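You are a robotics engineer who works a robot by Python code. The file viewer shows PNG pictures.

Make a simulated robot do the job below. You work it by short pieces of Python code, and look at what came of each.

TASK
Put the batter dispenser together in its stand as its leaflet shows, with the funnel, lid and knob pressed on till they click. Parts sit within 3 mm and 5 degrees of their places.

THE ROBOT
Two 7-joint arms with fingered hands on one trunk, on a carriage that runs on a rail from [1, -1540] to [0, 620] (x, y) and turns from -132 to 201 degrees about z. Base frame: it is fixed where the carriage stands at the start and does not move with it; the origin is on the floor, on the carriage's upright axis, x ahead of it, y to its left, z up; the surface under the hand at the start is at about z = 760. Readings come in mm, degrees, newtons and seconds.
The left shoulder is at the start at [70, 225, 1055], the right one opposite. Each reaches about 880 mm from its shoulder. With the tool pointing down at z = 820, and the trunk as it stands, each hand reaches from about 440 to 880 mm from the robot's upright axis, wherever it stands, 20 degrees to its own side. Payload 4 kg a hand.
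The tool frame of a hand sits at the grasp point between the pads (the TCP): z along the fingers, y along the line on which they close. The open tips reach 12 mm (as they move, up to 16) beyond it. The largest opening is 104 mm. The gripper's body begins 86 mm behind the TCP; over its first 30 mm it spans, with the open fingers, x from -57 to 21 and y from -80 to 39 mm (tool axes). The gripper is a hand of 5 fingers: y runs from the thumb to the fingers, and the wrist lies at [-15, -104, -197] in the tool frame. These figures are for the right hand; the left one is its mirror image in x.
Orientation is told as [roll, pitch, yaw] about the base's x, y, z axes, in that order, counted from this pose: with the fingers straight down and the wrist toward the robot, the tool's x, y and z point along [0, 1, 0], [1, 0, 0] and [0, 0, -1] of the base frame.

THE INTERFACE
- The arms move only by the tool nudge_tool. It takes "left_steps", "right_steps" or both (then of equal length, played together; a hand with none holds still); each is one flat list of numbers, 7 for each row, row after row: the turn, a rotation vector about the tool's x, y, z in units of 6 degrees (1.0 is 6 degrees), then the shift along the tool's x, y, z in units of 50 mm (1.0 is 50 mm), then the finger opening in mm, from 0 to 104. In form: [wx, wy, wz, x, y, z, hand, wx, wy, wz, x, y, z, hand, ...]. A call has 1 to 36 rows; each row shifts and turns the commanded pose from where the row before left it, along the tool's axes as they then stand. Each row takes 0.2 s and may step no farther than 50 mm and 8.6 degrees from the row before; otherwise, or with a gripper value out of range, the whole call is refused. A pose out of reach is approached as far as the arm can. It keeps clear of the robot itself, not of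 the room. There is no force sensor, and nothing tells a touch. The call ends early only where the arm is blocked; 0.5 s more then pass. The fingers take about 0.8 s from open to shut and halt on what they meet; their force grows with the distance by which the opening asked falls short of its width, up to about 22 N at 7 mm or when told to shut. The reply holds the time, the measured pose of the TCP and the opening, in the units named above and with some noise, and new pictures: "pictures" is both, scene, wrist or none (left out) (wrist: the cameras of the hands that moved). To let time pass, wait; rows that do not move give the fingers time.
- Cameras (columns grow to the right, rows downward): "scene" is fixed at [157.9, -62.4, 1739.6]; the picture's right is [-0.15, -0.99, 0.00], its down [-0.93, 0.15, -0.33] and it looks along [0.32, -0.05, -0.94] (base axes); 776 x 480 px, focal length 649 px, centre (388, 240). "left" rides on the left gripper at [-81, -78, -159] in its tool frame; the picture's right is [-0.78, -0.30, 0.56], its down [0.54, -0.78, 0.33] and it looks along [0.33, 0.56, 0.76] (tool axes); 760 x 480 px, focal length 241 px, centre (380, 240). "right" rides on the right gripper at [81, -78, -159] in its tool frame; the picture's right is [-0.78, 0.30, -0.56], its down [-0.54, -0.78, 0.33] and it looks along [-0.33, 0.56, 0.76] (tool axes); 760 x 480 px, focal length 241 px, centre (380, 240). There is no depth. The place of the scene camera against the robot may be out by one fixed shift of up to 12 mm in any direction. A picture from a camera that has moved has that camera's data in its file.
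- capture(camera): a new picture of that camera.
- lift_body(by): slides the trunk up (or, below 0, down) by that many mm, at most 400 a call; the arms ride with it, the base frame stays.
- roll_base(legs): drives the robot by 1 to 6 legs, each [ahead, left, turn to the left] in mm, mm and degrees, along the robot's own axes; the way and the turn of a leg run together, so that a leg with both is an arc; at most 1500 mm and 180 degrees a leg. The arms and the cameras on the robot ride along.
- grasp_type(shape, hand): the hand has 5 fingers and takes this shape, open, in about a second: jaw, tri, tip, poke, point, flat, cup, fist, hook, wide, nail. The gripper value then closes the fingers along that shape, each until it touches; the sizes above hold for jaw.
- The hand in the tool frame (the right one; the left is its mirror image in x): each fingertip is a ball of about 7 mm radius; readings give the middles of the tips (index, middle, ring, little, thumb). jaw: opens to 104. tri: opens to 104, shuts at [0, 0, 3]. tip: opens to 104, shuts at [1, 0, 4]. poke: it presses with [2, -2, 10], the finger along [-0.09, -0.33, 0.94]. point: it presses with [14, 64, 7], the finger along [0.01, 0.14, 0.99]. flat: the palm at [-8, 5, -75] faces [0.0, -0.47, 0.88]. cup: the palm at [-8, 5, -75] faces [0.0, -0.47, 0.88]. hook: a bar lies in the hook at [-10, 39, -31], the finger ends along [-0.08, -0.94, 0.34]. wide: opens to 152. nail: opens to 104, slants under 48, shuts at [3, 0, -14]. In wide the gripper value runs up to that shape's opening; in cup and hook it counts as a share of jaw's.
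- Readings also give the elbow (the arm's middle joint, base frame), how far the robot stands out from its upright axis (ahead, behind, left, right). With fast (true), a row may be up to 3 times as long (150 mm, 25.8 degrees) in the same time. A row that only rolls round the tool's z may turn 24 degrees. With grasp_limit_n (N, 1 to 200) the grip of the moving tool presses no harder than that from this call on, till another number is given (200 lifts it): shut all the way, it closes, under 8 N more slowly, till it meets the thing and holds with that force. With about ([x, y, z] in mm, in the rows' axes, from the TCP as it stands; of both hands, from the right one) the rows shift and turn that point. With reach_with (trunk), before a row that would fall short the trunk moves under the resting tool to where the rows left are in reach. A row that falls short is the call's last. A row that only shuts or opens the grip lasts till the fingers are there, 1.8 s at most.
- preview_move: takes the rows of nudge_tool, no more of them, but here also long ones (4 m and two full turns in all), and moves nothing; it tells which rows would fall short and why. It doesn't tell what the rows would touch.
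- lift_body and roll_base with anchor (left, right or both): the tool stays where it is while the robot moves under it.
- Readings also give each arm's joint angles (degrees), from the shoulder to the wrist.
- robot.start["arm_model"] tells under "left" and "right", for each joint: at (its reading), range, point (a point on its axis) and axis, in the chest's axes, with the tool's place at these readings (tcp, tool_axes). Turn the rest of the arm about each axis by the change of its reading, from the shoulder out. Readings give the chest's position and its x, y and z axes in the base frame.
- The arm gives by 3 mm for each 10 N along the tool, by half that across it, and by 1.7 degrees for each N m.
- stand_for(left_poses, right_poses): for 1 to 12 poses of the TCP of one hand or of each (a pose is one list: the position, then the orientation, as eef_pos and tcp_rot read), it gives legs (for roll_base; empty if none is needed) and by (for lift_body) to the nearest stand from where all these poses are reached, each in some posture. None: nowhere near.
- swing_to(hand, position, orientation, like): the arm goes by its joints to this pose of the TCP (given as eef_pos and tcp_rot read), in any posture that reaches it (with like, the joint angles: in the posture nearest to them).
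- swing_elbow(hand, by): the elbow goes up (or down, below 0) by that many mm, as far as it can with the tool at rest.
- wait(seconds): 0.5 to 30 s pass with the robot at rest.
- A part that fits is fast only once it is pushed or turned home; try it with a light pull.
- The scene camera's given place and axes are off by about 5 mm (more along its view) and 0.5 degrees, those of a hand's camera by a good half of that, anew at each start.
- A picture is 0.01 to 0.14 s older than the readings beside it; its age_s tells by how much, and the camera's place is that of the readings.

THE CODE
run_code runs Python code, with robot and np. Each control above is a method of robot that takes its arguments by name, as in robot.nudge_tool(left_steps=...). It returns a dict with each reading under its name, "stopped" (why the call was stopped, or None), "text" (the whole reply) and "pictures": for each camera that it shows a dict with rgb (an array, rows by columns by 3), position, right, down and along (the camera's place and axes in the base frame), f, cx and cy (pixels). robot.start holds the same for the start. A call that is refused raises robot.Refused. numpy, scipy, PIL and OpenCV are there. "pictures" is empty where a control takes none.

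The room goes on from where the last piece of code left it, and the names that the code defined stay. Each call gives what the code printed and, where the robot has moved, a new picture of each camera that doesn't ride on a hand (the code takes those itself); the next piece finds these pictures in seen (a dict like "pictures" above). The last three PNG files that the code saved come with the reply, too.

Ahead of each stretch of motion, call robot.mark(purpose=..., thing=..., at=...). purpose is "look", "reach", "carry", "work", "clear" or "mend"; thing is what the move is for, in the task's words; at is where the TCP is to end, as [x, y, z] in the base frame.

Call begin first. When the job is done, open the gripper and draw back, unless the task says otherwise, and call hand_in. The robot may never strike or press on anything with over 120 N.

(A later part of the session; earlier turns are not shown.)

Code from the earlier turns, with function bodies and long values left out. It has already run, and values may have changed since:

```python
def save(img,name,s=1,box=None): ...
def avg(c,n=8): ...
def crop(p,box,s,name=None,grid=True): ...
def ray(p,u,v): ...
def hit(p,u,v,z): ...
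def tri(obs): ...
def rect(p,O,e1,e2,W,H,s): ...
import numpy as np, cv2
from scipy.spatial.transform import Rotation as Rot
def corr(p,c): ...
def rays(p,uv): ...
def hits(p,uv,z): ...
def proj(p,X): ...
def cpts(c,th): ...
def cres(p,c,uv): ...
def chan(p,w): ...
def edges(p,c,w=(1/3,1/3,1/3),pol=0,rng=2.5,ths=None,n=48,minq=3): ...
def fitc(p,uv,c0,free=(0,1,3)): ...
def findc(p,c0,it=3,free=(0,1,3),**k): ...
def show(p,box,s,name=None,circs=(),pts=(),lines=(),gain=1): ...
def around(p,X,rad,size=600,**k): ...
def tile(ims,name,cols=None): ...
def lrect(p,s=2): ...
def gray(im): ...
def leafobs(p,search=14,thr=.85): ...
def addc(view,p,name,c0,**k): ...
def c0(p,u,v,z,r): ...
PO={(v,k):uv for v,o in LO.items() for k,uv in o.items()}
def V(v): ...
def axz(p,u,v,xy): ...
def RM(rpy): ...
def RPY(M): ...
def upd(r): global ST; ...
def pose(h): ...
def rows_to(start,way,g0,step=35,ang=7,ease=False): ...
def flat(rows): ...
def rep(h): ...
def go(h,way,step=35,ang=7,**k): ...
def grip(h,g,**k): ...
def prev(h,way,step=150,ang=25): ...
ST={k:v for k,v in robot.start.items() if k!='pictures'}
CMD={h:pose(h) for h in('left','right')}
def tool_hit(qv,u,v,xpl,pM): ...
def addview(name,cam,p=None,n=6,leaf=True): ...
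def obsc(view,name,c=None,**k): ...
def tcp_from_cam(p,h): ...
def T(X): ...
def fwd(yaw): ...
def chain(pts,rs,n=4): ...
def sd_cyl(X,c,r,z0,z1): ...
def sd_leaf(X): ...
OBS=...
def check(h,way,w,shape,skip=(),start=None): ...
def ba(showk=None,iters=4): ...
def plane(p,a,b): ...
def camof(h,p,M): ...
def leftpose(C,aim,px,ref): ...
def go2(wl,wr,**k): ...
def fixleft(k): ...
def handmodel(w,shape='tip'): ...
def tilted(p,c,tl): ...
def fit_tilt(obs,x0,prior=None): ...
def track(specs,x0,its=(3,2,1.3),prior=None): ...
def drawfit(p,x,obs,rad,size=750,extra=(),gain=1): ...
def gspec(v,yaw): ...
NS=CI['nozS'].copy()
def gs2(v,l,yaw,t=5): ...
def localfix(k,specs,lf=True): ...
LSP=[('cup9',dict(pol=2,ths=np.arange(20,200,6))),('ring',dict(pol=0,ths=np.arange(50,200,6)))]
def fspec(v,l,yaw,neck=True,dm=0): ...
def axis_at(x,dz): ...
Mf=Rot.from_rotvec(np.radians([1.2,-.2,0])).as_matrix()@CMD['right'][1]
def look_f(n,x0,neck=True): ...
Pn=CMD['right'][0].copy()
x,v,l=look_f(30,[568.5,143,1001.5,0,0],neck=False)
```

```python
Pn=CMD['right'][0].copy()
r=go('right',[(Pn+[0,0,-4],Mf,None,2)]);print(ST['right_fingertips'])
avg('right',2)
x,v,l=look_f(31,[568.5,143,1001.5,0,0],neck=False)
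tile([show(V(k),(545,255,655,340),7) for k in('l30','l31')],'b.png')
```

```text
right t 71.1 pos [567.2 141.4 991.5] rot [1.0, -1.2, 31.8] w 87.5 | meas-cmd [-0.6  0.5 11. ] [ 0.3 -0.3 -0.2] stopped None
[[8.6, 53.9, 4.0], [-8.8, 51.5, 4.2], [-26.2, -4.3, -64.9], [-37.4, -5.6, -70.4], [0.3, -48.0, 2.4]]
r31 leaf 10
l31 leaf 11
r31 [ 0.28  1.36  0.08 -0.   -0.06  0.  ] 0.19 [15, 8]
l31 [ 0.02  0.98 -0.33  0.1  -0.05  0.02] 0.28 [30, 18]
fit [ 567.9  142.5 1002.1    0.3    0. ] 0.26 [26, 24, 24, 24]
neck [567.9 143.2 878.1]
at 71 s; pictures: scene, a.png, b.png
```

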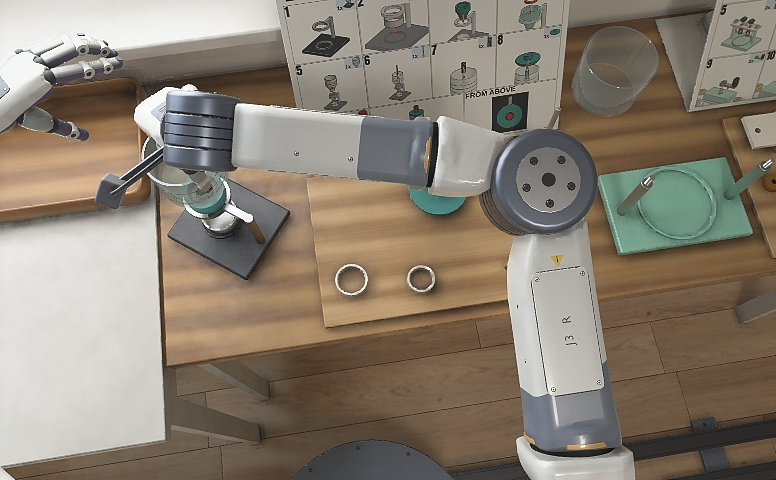

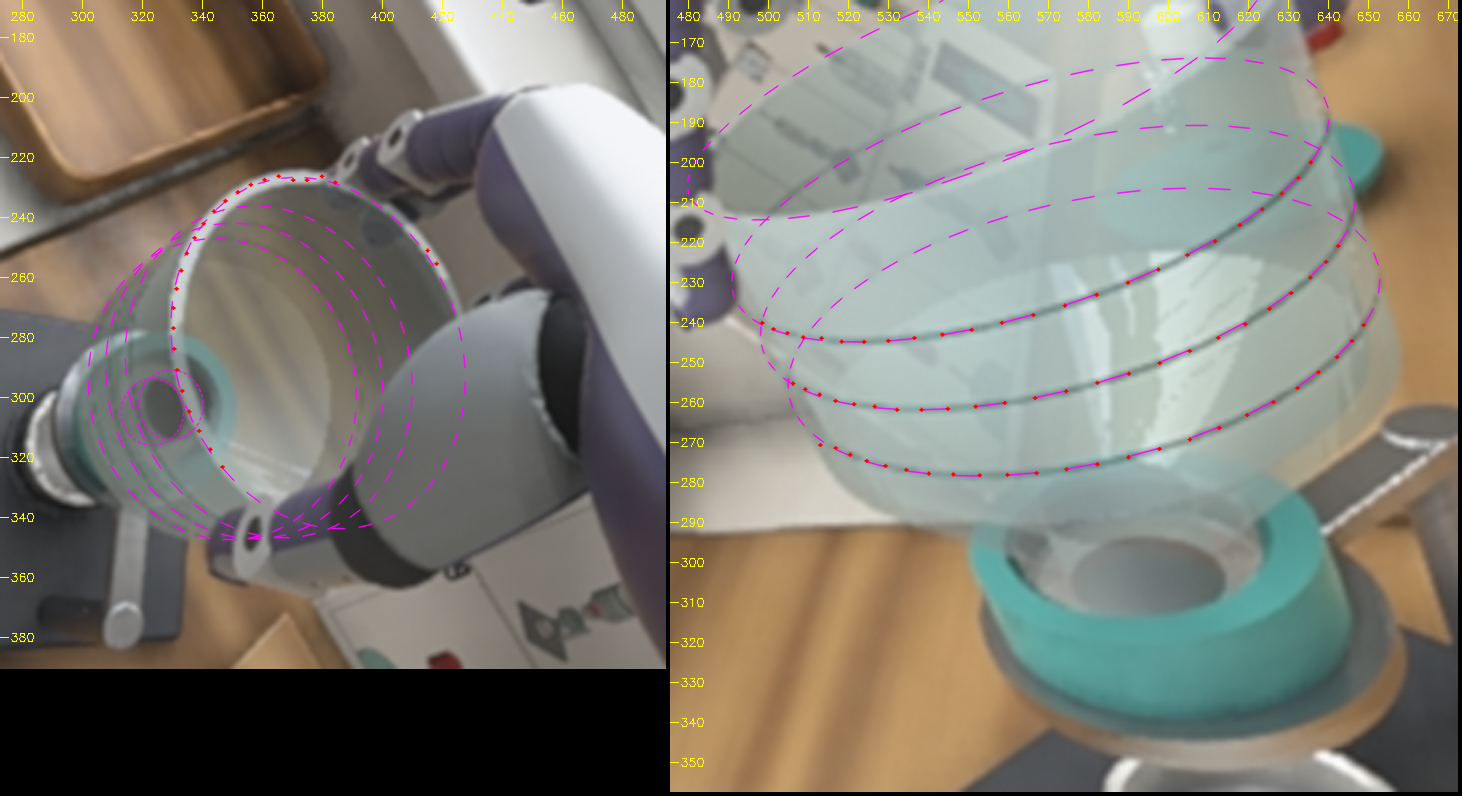

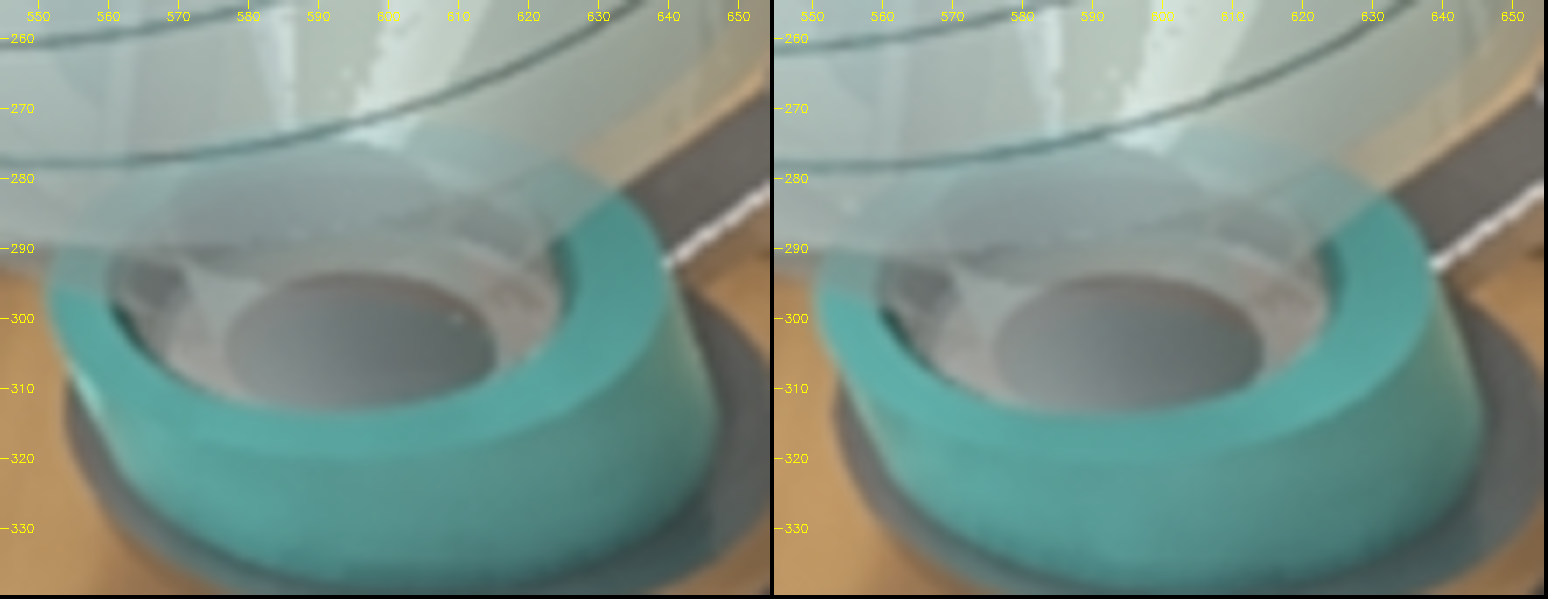

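```python
Pn=CMD['right'][0].copy()
r=go('right',[((Pn[0],Pn[1],991),Mf,None,5),((Pn[0],Pn[1],996.5),Mf,None,2.8)])
avg('right',2)
x,v,l=look_f(32,[568.5,143,1005.5,0,0],neck=False)
tile([show(V(k),(545,255,665,355),6,circs=[NS]) for k in('l31','l32')],'b.png')
```

```text
right t 72.6 pos [566.4 142.6 996.4] rot [0.9, -0.7, 31.8] w 91.3 | meas-cmd [-1.4  1.7 -0.1] [-0.1  0.1 -0.2] stopped None
r32 leaf 10
l32 leaf 9
r32 [ 0.14  1.8   0.11 -0.02 -0.05  0.1 ] 0.22 [15, 8]
l32 [-0.66  0.34  0.82  0.04  0.02  0.03] 0.26 [30, 21]
fit [ 568.9  144.2 1005.9   -0.5    0.1] 0.13 [29, 24, 24, 24]
neck [568.6 143.2 881.9]
at 73 s; pictures: scene, a.png, b.png
```

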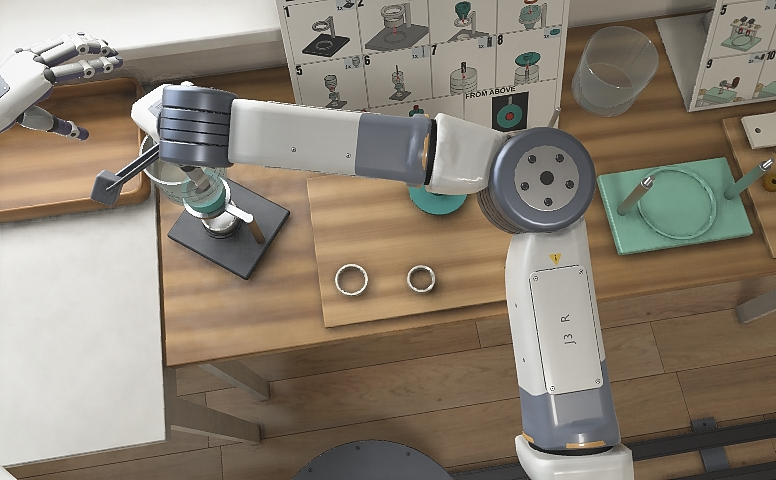

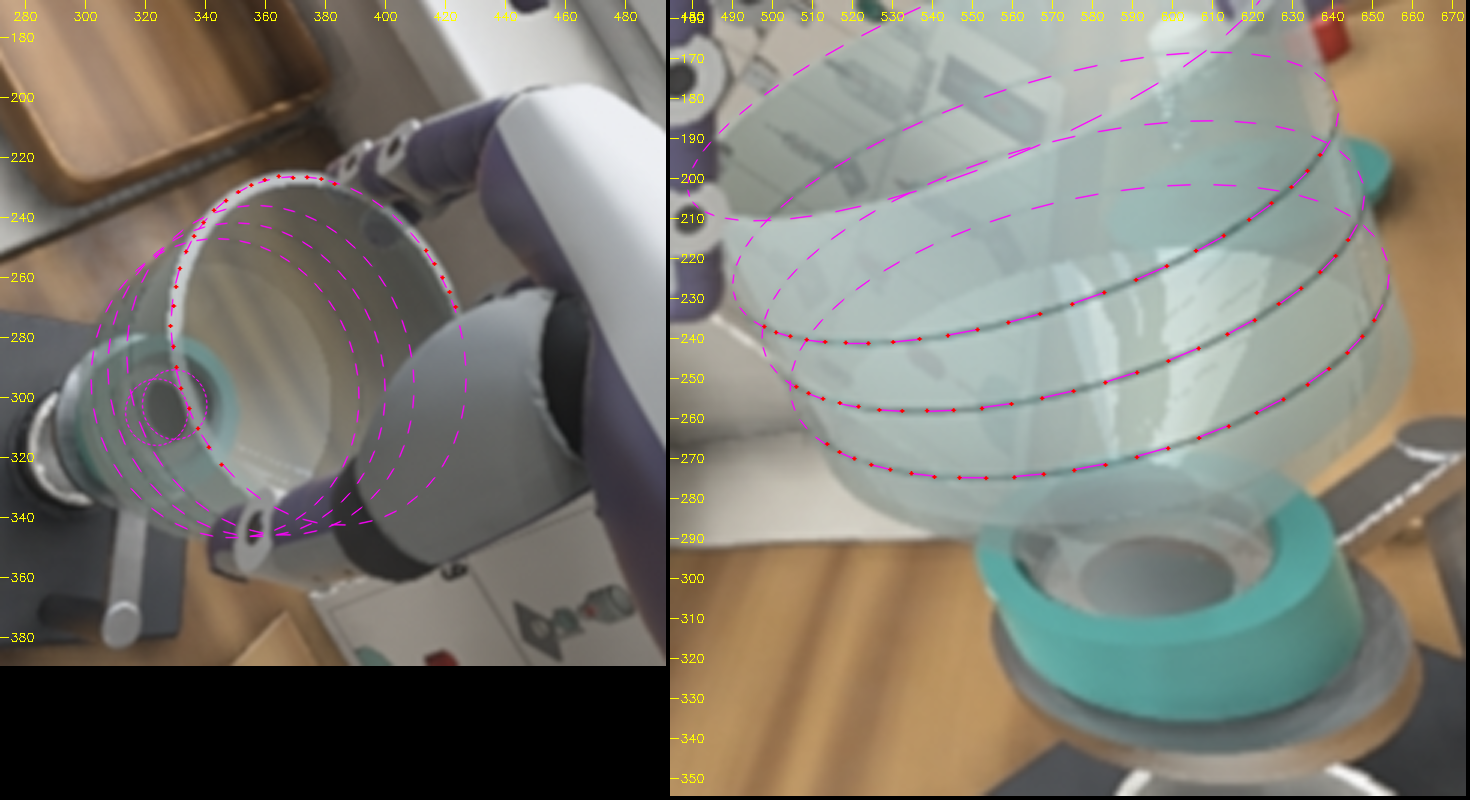

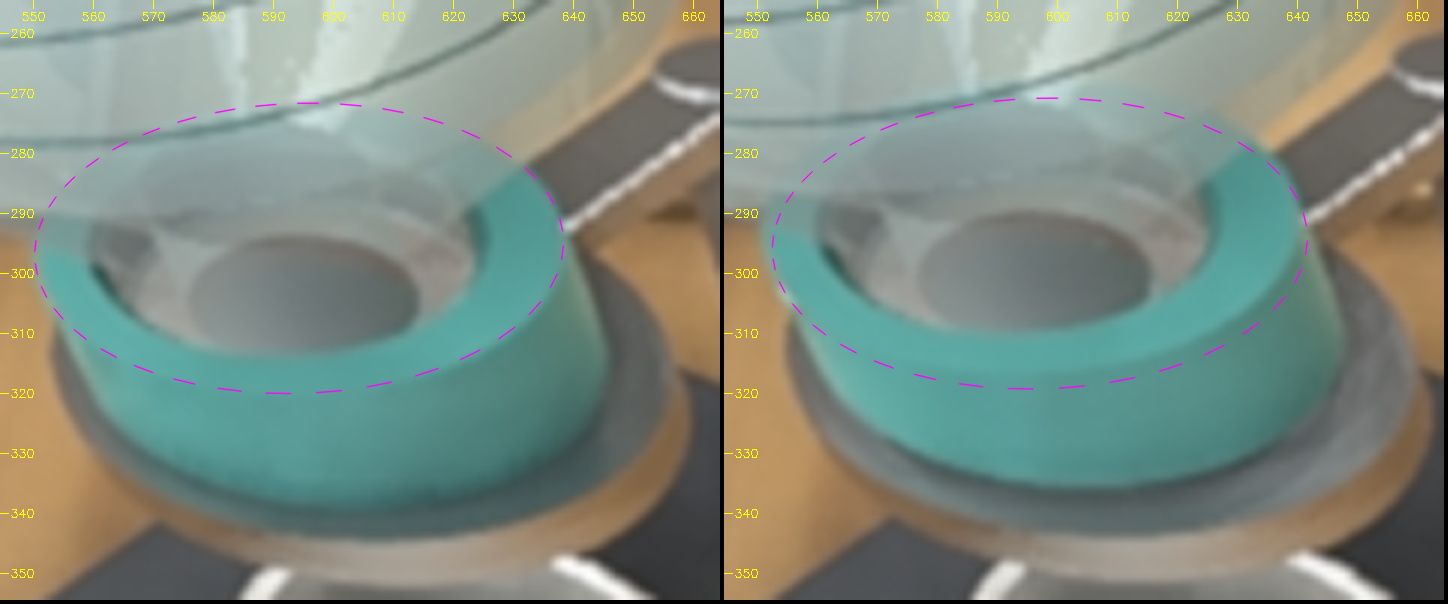

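```python
Pn=CMD['right'][0].copy()+[0,-.8,0]
r=go('right',[((Pn[0],Pn[1],990.5),Mf,None,3)])
robot.mark(purpose='clear',thing='funnel',at=[568,141,1030])
r=go('right',[((Pn[0],Pn[1],991),Mf,90),((Pn[0],Pn[1],991.5),Mf,100),((Pn[0],Pn[1],991.5),Mf,104),((Pn[0],Pn[1],991.5),Mf,104),((Pn[0],Pn[1],1002),Mf,104,6),((Pn[0],Pn[1],1034),(0,0,31),104,16)])
avg('right',2)
x,v,l=look_f(33,[568.5,143,1002,0,0],neck=False); FU=x.copy()
tile([show(V(k),(545,255,665,355),6,circs=[NS]) for k in('l31','l33')],'b.png')
```

```text
right t 73.5 pos [566.3 141.5 993.5] rot [1.0, -1.0, 31.9] w 92.0 | meas-cmd [-1.5  1.4  3. ] [ 0.2 -0.1 -0.1] stopped None
right t 77.6 pos [ 567.1  140.8 1033.3] rot [-0.1, 0.0, 31.2] w 102.5 | meas-cmd [-0.7  0.7 -0.7] [-0.1 -0.1  0.2] stopped None
r33 leaf 15
l33 leaf 19
r33 [ 0.34 -0.14 -0.19  0.08 -0.01 -0.04] 0.17 [15, 8]
l33 [-0.16  0.63  0.54  0.09 -0.05  0.03] 0.19 [30, 21]
fit [ 567.1  141.6 1002.     0.5   -0.4] 0.16 [30, 24, 24, 24]
neck [568.  142.7 878. ]
at 78 s; pictures: scene, a.png, b.png
```

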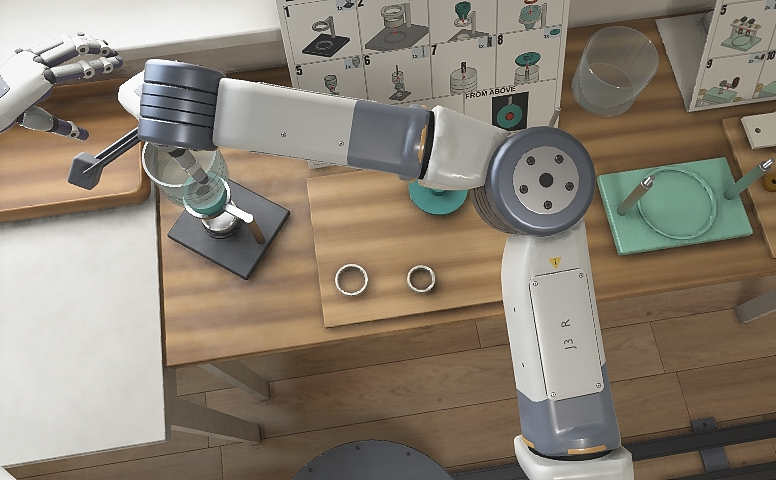

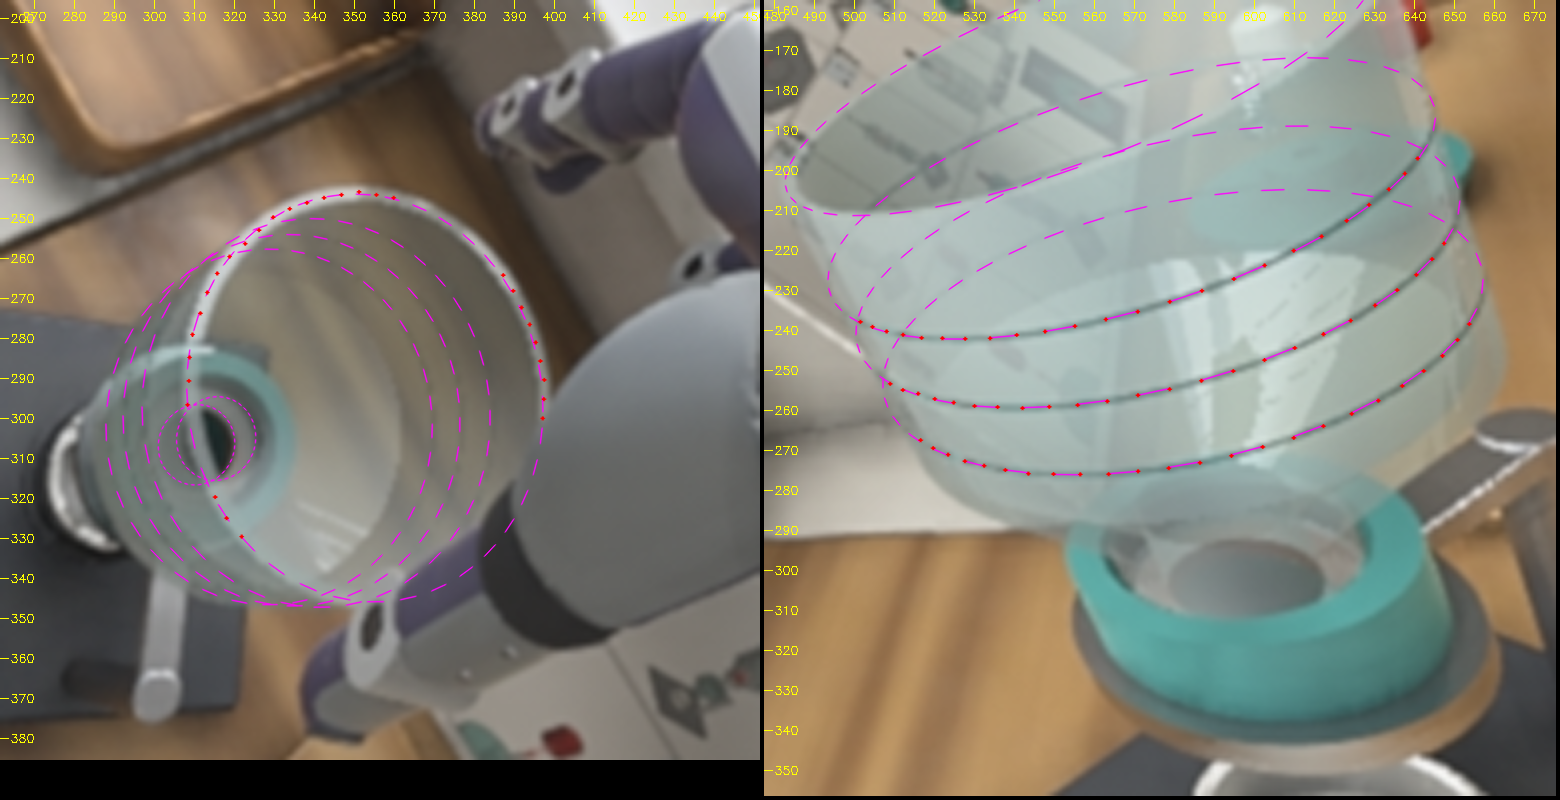

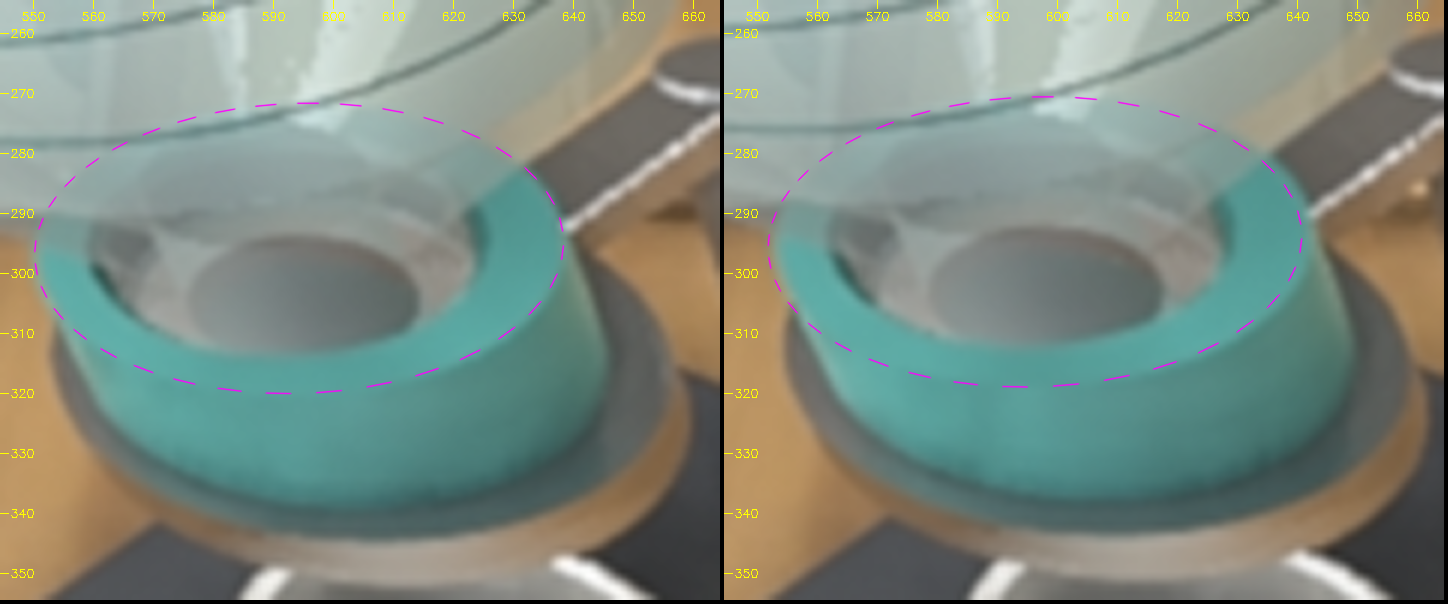

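```python
OBS['funnel']=lambda X:sd_cyl(X,FU,46.5,900,1002.5)
RT=tri([(V('s1'),557.5,108.5),(V('right'),380,280),(V('l11'),578.7,100.7)]);print(RT); rt=RT[0]
robot.mark(purpose='reach',thing='plunger rod',at=[580,-360,938])
wr=[((568,60,1046),(0,0,27),100,28),((575,-290,1005),(0,0,4),40,38),((rt[0],rt[1]+4,984),(0,0,0),34,26),((rt[0]+.5,rt[1]-1,972),(0,0,0),34,8)]
check('right',wr,60,'tri')
r=go('right',wr); print(ST['right_fingertips'],ST['right_joint angles'],ST['right_elbow'])
avg('right',2)
v=addview('r34','right'); l=addview('l34','left'); s=addview('s34','scene',leaf=False)
ln=[[rt,[rt[0],rt[1],770]]]
tile([around(v,[rt[0],rt[1],930],100,size=750,lines=ln),around(l,[rt[0],rt[1],950],110,size=750,lines=ln)],'a.png')
```

```text
(array([ 580.73448013, -359.13235013,  953.43289525]), [array([-0.1,  0.1]), array([0.2, 0.1]), array([-0.1,  0. ])])
[ 568   60 1046] {'funnel': (20, (0, 37, 4))}
[ 575 -290 1005] {}
[ 581. -355.  984.] {}
[ 581. -360.  972.] {'rod': (27, (0, -37, 3))}
right t 81.6 pos [ 580.6 -358.1  970.9] rot [0.2, 0.2, 0.3] w 35.2 | meas-cmd [-0.6  2.  -1.1] [0.2 0.2 0.3] stopped None
[[7.7, 23.9, 4.4], [-9.3, 24.1, 4.2], [-25.0, -6.6, -54.7], [-36.6, -7.5, -62.5], [0.0, -24.4, 3.1]] [106.9, 68.4, -91.8, 101.7, -101.5, 71.5, -144.9] [208.8, -532.9, 1100.5]
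r34 leaf 34
l34 leaf 25
at 82 s; pictures: scene, a.png
```

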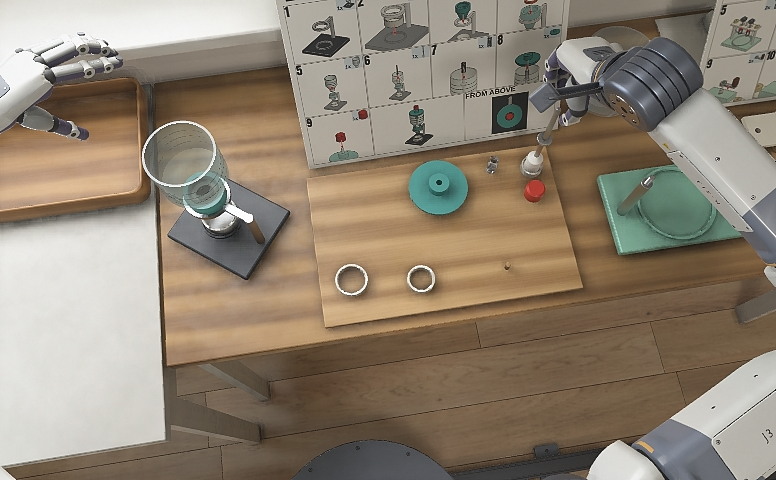

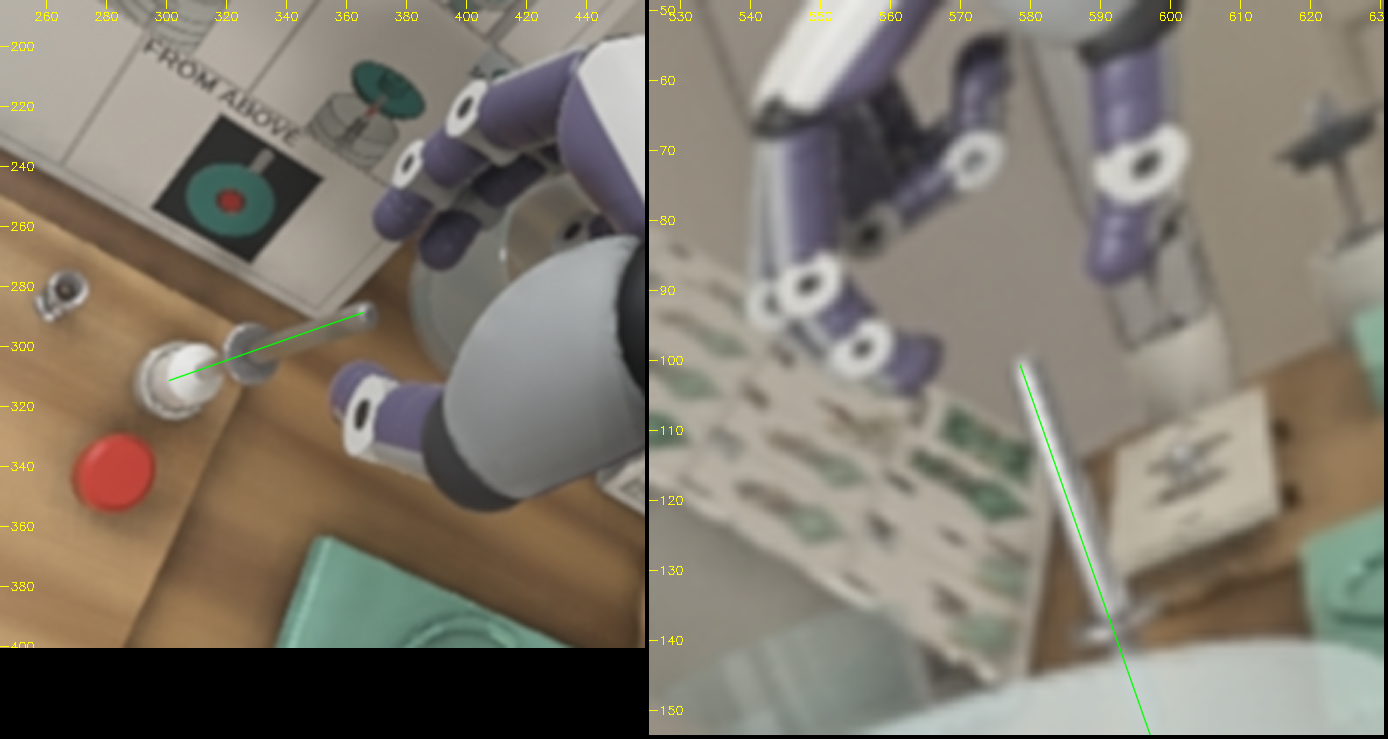

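```python
v=localfix('r34',[]); 
Pn=CMD['right'][0].copy()+[-1.5,-.6,0]
r=go('right',[((Pn[0],Pn[1],950),(0,0,0),28,12),((Pn[0],Pn[1],937),(0,0,0),22,7)])
v0=addview('r35','right'); l0=addview('l35','left')
r=grip('right',0,grasp_limit_n=16)
v=addview('r36','right'); l=addview('l36','left')
tile([around(x,[rt[0],rt[1],905],90,size=620,lines=ln) for x in (v0,v,l0,l)],'a.png',2)
```

```text
r34 [-0.81 -0.06 -0.41  0.05  0.01 -0.09] 0.08 []
right t 82.9 pos [ 579.2 -359.5  936.6] rot [0.1, 0.1, 0.3] w 21.2 | meas-cmd [-0.5  1.2 -0.4] [0.1 0.1 0.3] stopped None
r35 leaf 25
l35 leaf 24
right t 84.7 pos [ 579.2 -359.5  936.4] rot [0.1, 0.2, 0.3] w 0.5 | meas-cmd [-0.5  1.2 -0.6] [0.1 0.2 0.3] stopped None
[[8.9, 2.2, 1.9], [-8.9, 0.9, 0.4], [-24.3, -6.8, -60.3], [-35.4, -7.3, -66.2], [1.1, 0.6, -1.2]]
r36 leaf 25
l36 leaf 24
at 85 s; pictures: scene, a.png
```

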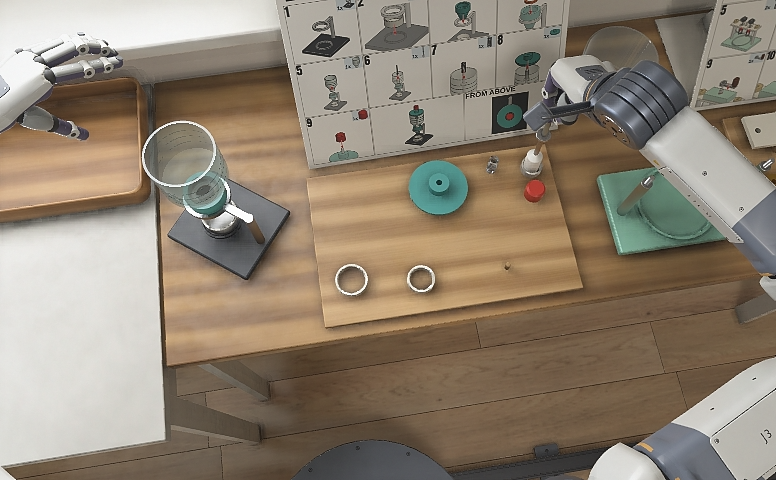

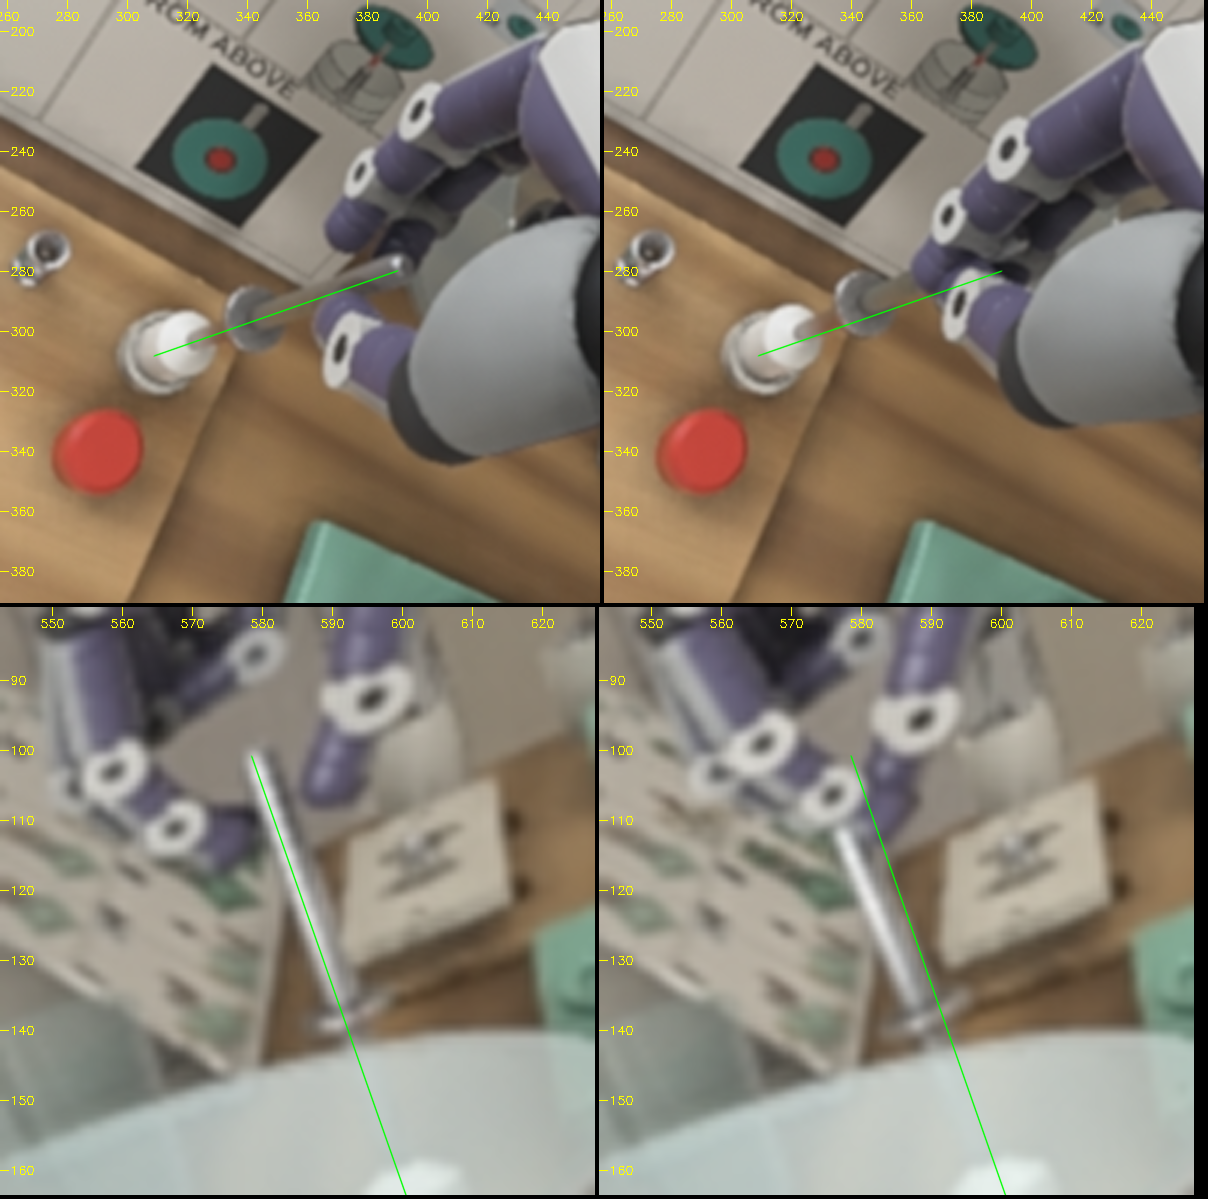

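```python
s=addview('s36','scene',leaf=False)
v=localfix('r36',[]);v0=localfix('r35',[])
tile([show(v,(330,225,430,325),8,gain=1.5),show(l,(550,80,610,145),12,gain=1.2)],'a.png')
tile([show(v0,(330,225,430,325),8,gain=1.5),show(s,(510,80,590,190),7,gain=1.3)],'b.png')
print(tri([(v,345,290),(l,589.5,137),(s,543,135)]), tri([(v0,342.5,295),(l0,592,137.3),(V('s34'),543.5,137)]))
```

```text
r36 [-0.55  0.99 -0.98 -0.04 -0.05 -0.  ] 0.1 []
r35 [-0.54  0.93 -0.97 -0.03 -0.05 -0.01] 0.1 []
(array([ 584.54299261, -358.45963392,  872.36634994]), [array([-0.6,  1.3]), array([-0.8,  0.1]), array([-0.1, -0. ])]) (array([ 581.03990453, -359.16175659,  869.6713275 ]), [array([-0.1,  0.3]), array([-0.9,  0. ]), array([-0. ,  0.9])])
at 85 s; pictures: a.png, b.png
```

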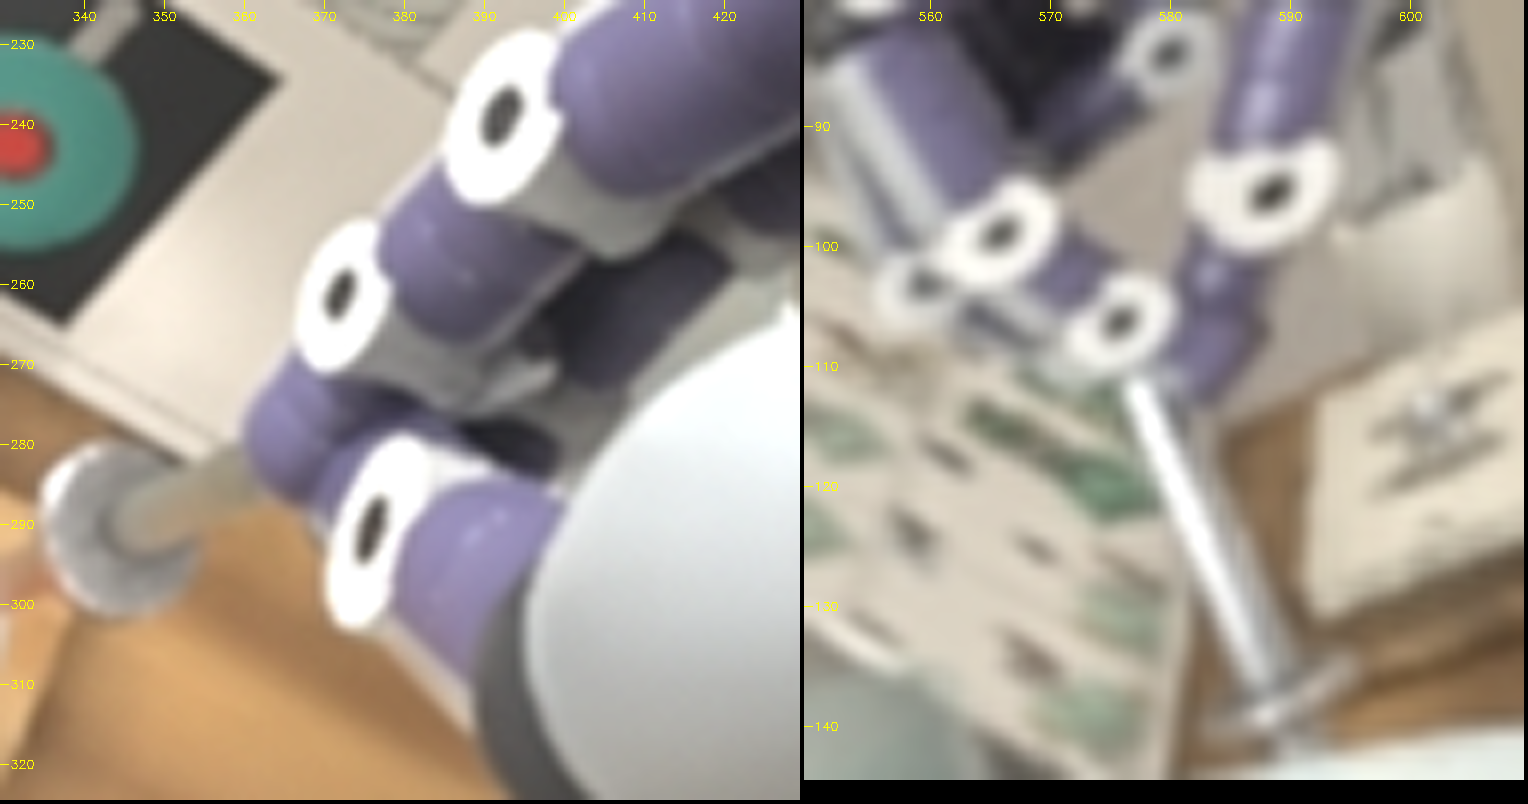

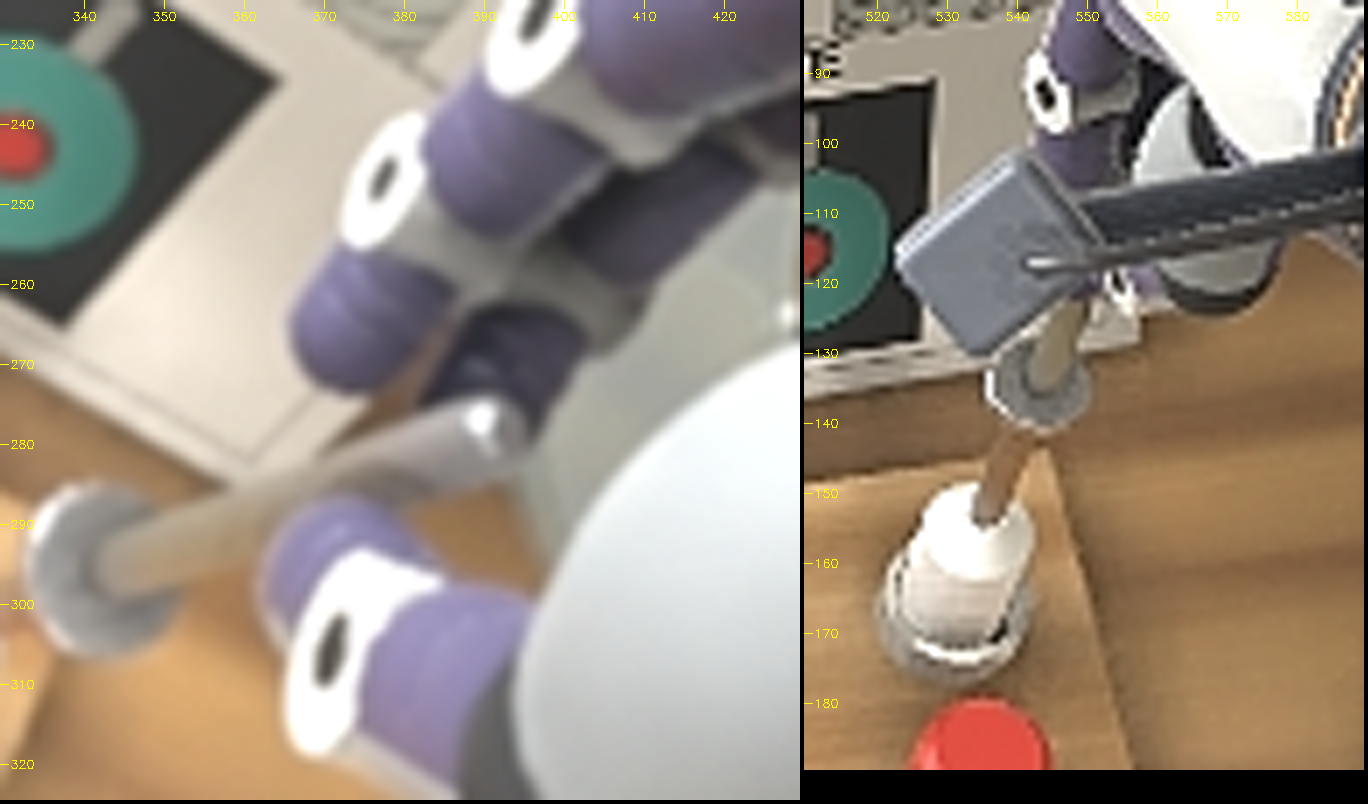

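```python
robot.mark(purpose='mend',thing='plunger rod',at=[574,-360,937])
Pn=CMD['right'][0].copy()
r=go('right',[(Pn+[-2,0,0],(0,0,0),6),(Pn+[-4,0,0],(0,0,0),13),(Pn+[-5,0,0],(0,0,0),20),(Pn+[-5,0,.2],(0,0,0),26)]);print(ST['right_fingertips'])
avg('right',3)
v=addview('r37','right'); l=addview('l37','left'); v=localfix('r37',[])
tile([around(x,[rt[0],rt[1],905],90,size=720,lines=ln) for x in (v,l)],'a.png',2)
```

```text
right t 86.4 pos [ 573.6 -360.2  937.4] rot [0.1, 0.1, 0.2] w 29.7 | meas-cmd [-1.1  0.5  0.2] [0.1 0.1 0.2] stopped None
[[8.0, 24.4, 3.8], [-8.8, 23.9, 4.5], [-25.3, -7.1, -55.5], [-35.7, -8.2, -61.6], [0.7, -21.0, 3.2]]
r37 leaf 24
l37 leaf 24
r37 [-1.19  0.53  0.42 -0.05 -0.03 -0.05] 0.1 []
at 86 s; pictures: scene, a.png
```

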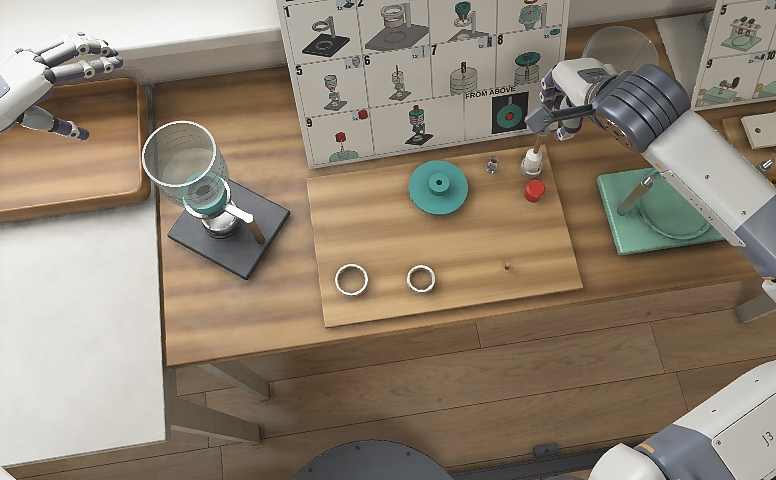

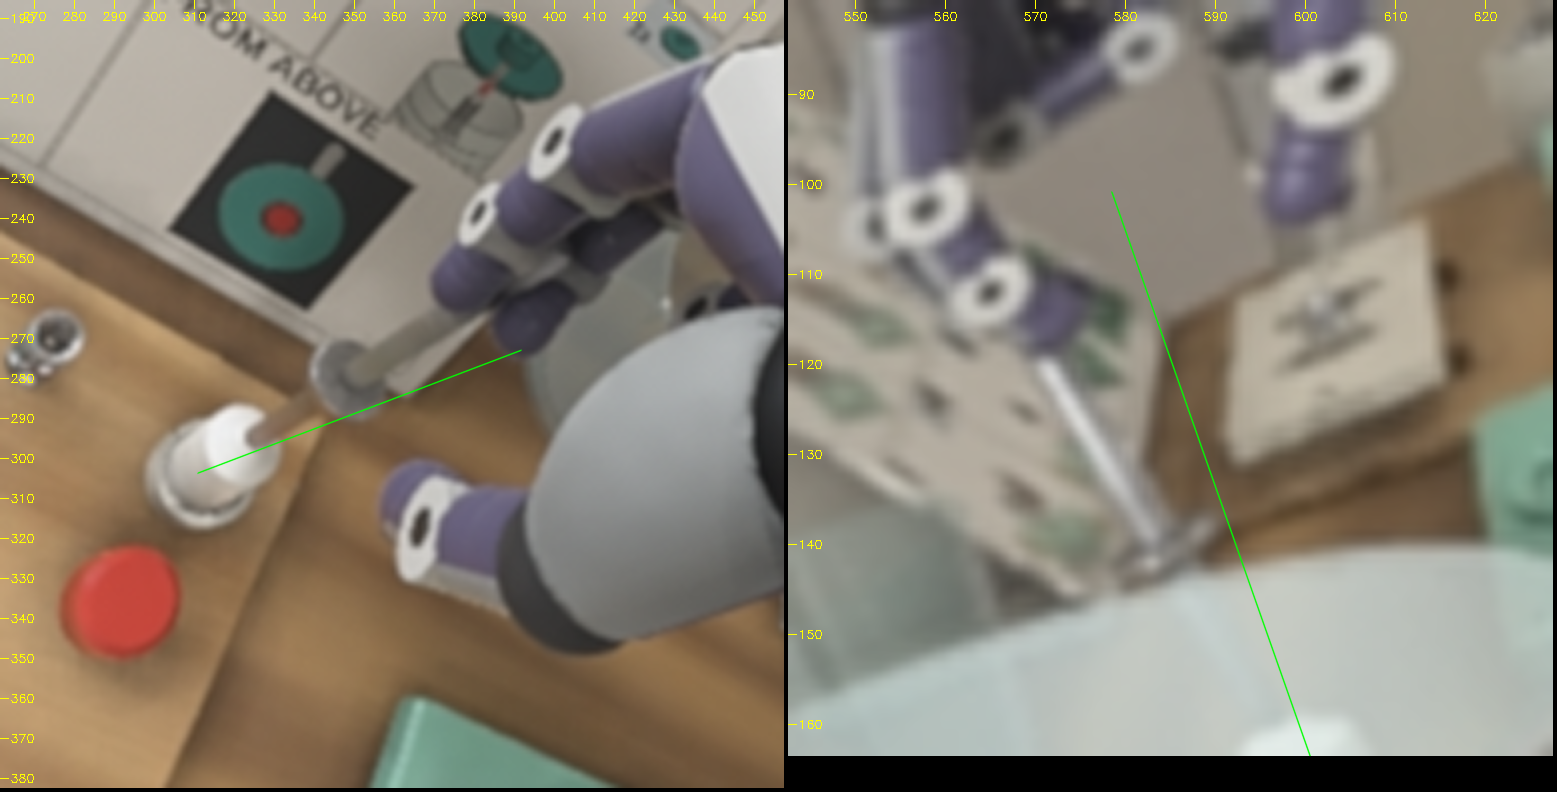

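```python
s=addview('s37','scene',leaf=False)
print(tri([(v,349.5,280),(l,584,141)]))
Pn=CMD['right'][0].copy(); y0=Pn[1]+.8
r=go('right',[((556,y0,937),(0,0,0),30,7),((546,y0,936),(0,0,0),48,5),((535,y0,935),(0,0,0),78,5),((525.5,y0,934),(0,0,0),104,5)]);print(ST['right_fingertips'])
avg('right',3)
v=addview('r38','right'); l=addview('l38','left'); v=localfix('r38',[])
tile([around(x,[rt[0],rt[1],895],100,size=720,lines=ln) for x in (v,l)],'a.png',2)
```

```text
(array([ 594.70633022, -360.72290639,  867.78351362]), [array([-0.5,  0.7]), array([-0.5,  0. ])])
right t 89.2 pos [ 525.2 -359.   934.2] rot [0.2, 0.0, -0.2] w 103.2 | meas-cmd [-0.3  0.9  0.2] [ 0.2 -0.  -0.2] stopped None
[[7.8, 59.4, 3.1], [-7.3, 66.7, 2.0], [-25.3, -7.1, -55.5], [-35.7, -8.2, -61.6], [-0.2, -59.8, 2.1]]
r38 leaf 24
l38 leaf 25
r38 [-0.4   0.65  0.53 -0.08  0.01 -0.04] 0.09 []
at 89 s; pictures: scene, a.png
```

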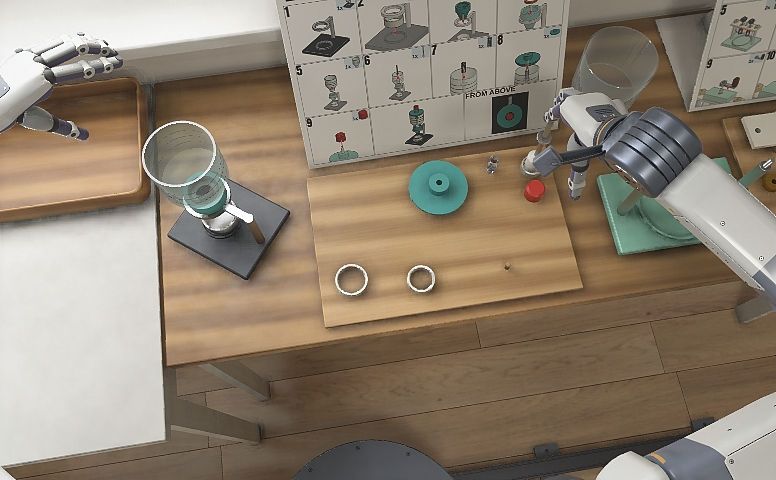

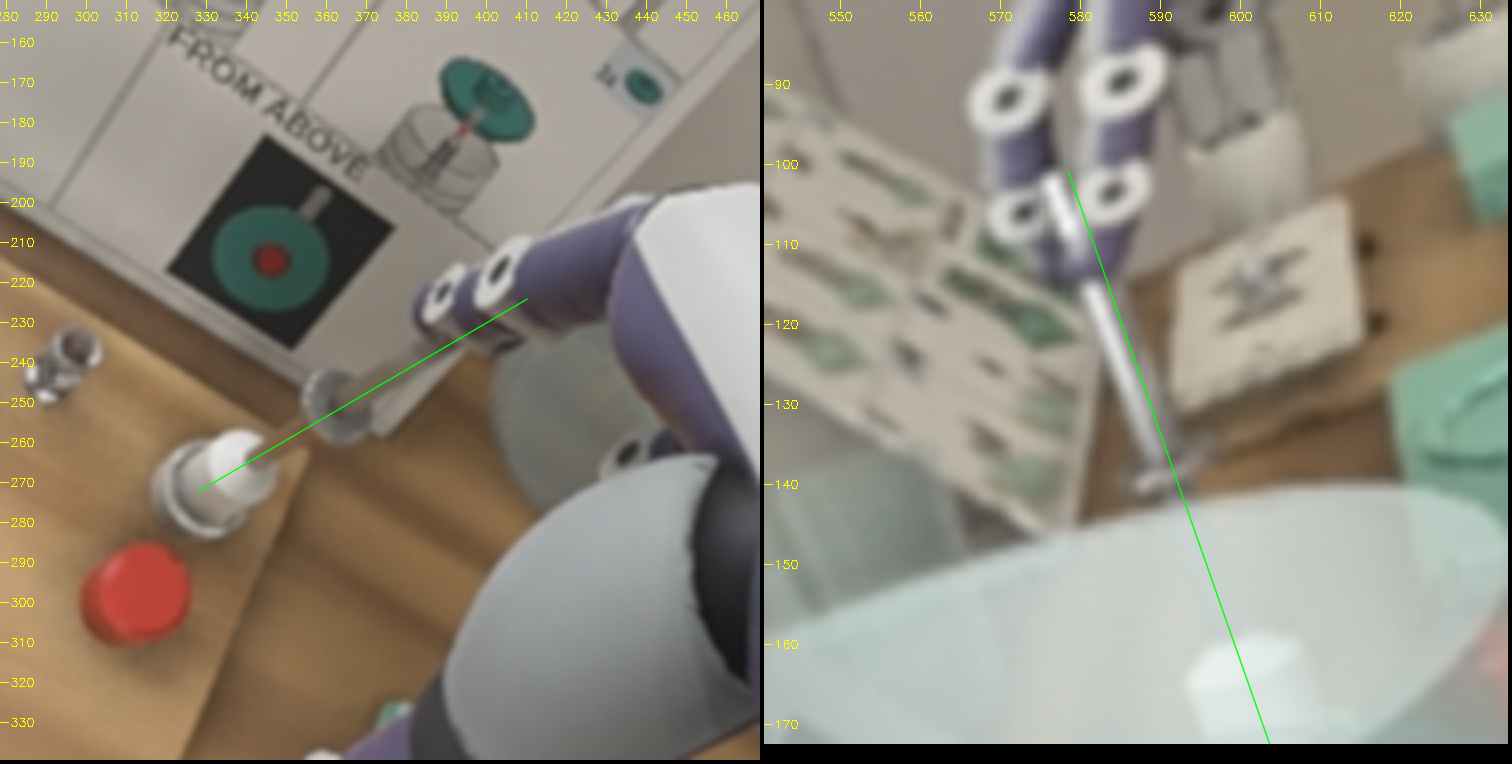

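```python
r=upd(robot.grasp_type(shape='point',hand='right')); print(r['stopped'],ST['right_fingertips'],ST['right_width']); rep('right')
avg('right',6)
v=addview('r39','right'); l=addview('l39','left'); v=localfix('r39',[]); s=addview('s39','scene',leaf=False)
tile([around(x,[rt[0],rt[1],875],115,size=720,lines=ln) for x in (v,l)],'a.png',2)
```

```text
None [[13.8, 64.1, -1.1], [-9.7, -7.8, -54.2], [-25.0, -10.5, -57.4], [-37.7, -10.7, -61.4], [18.9, 33.8, -28.1]] 0.1
right t 90.9 pos [ 525.2 -359.   934.1] rot [0.2, 0.0, -0.2] w 0.1 | meas-cmd [-0.3  0.9  0.1] [ 0.2 -0.  -0.2] stopped None
r39 leaf 24
l39 leaf 24
r39 [-0.38  0.56  0.49 -0.08  0.01 -0.05] 0.08 []
at 91 s; pictures: scene, a.png
```

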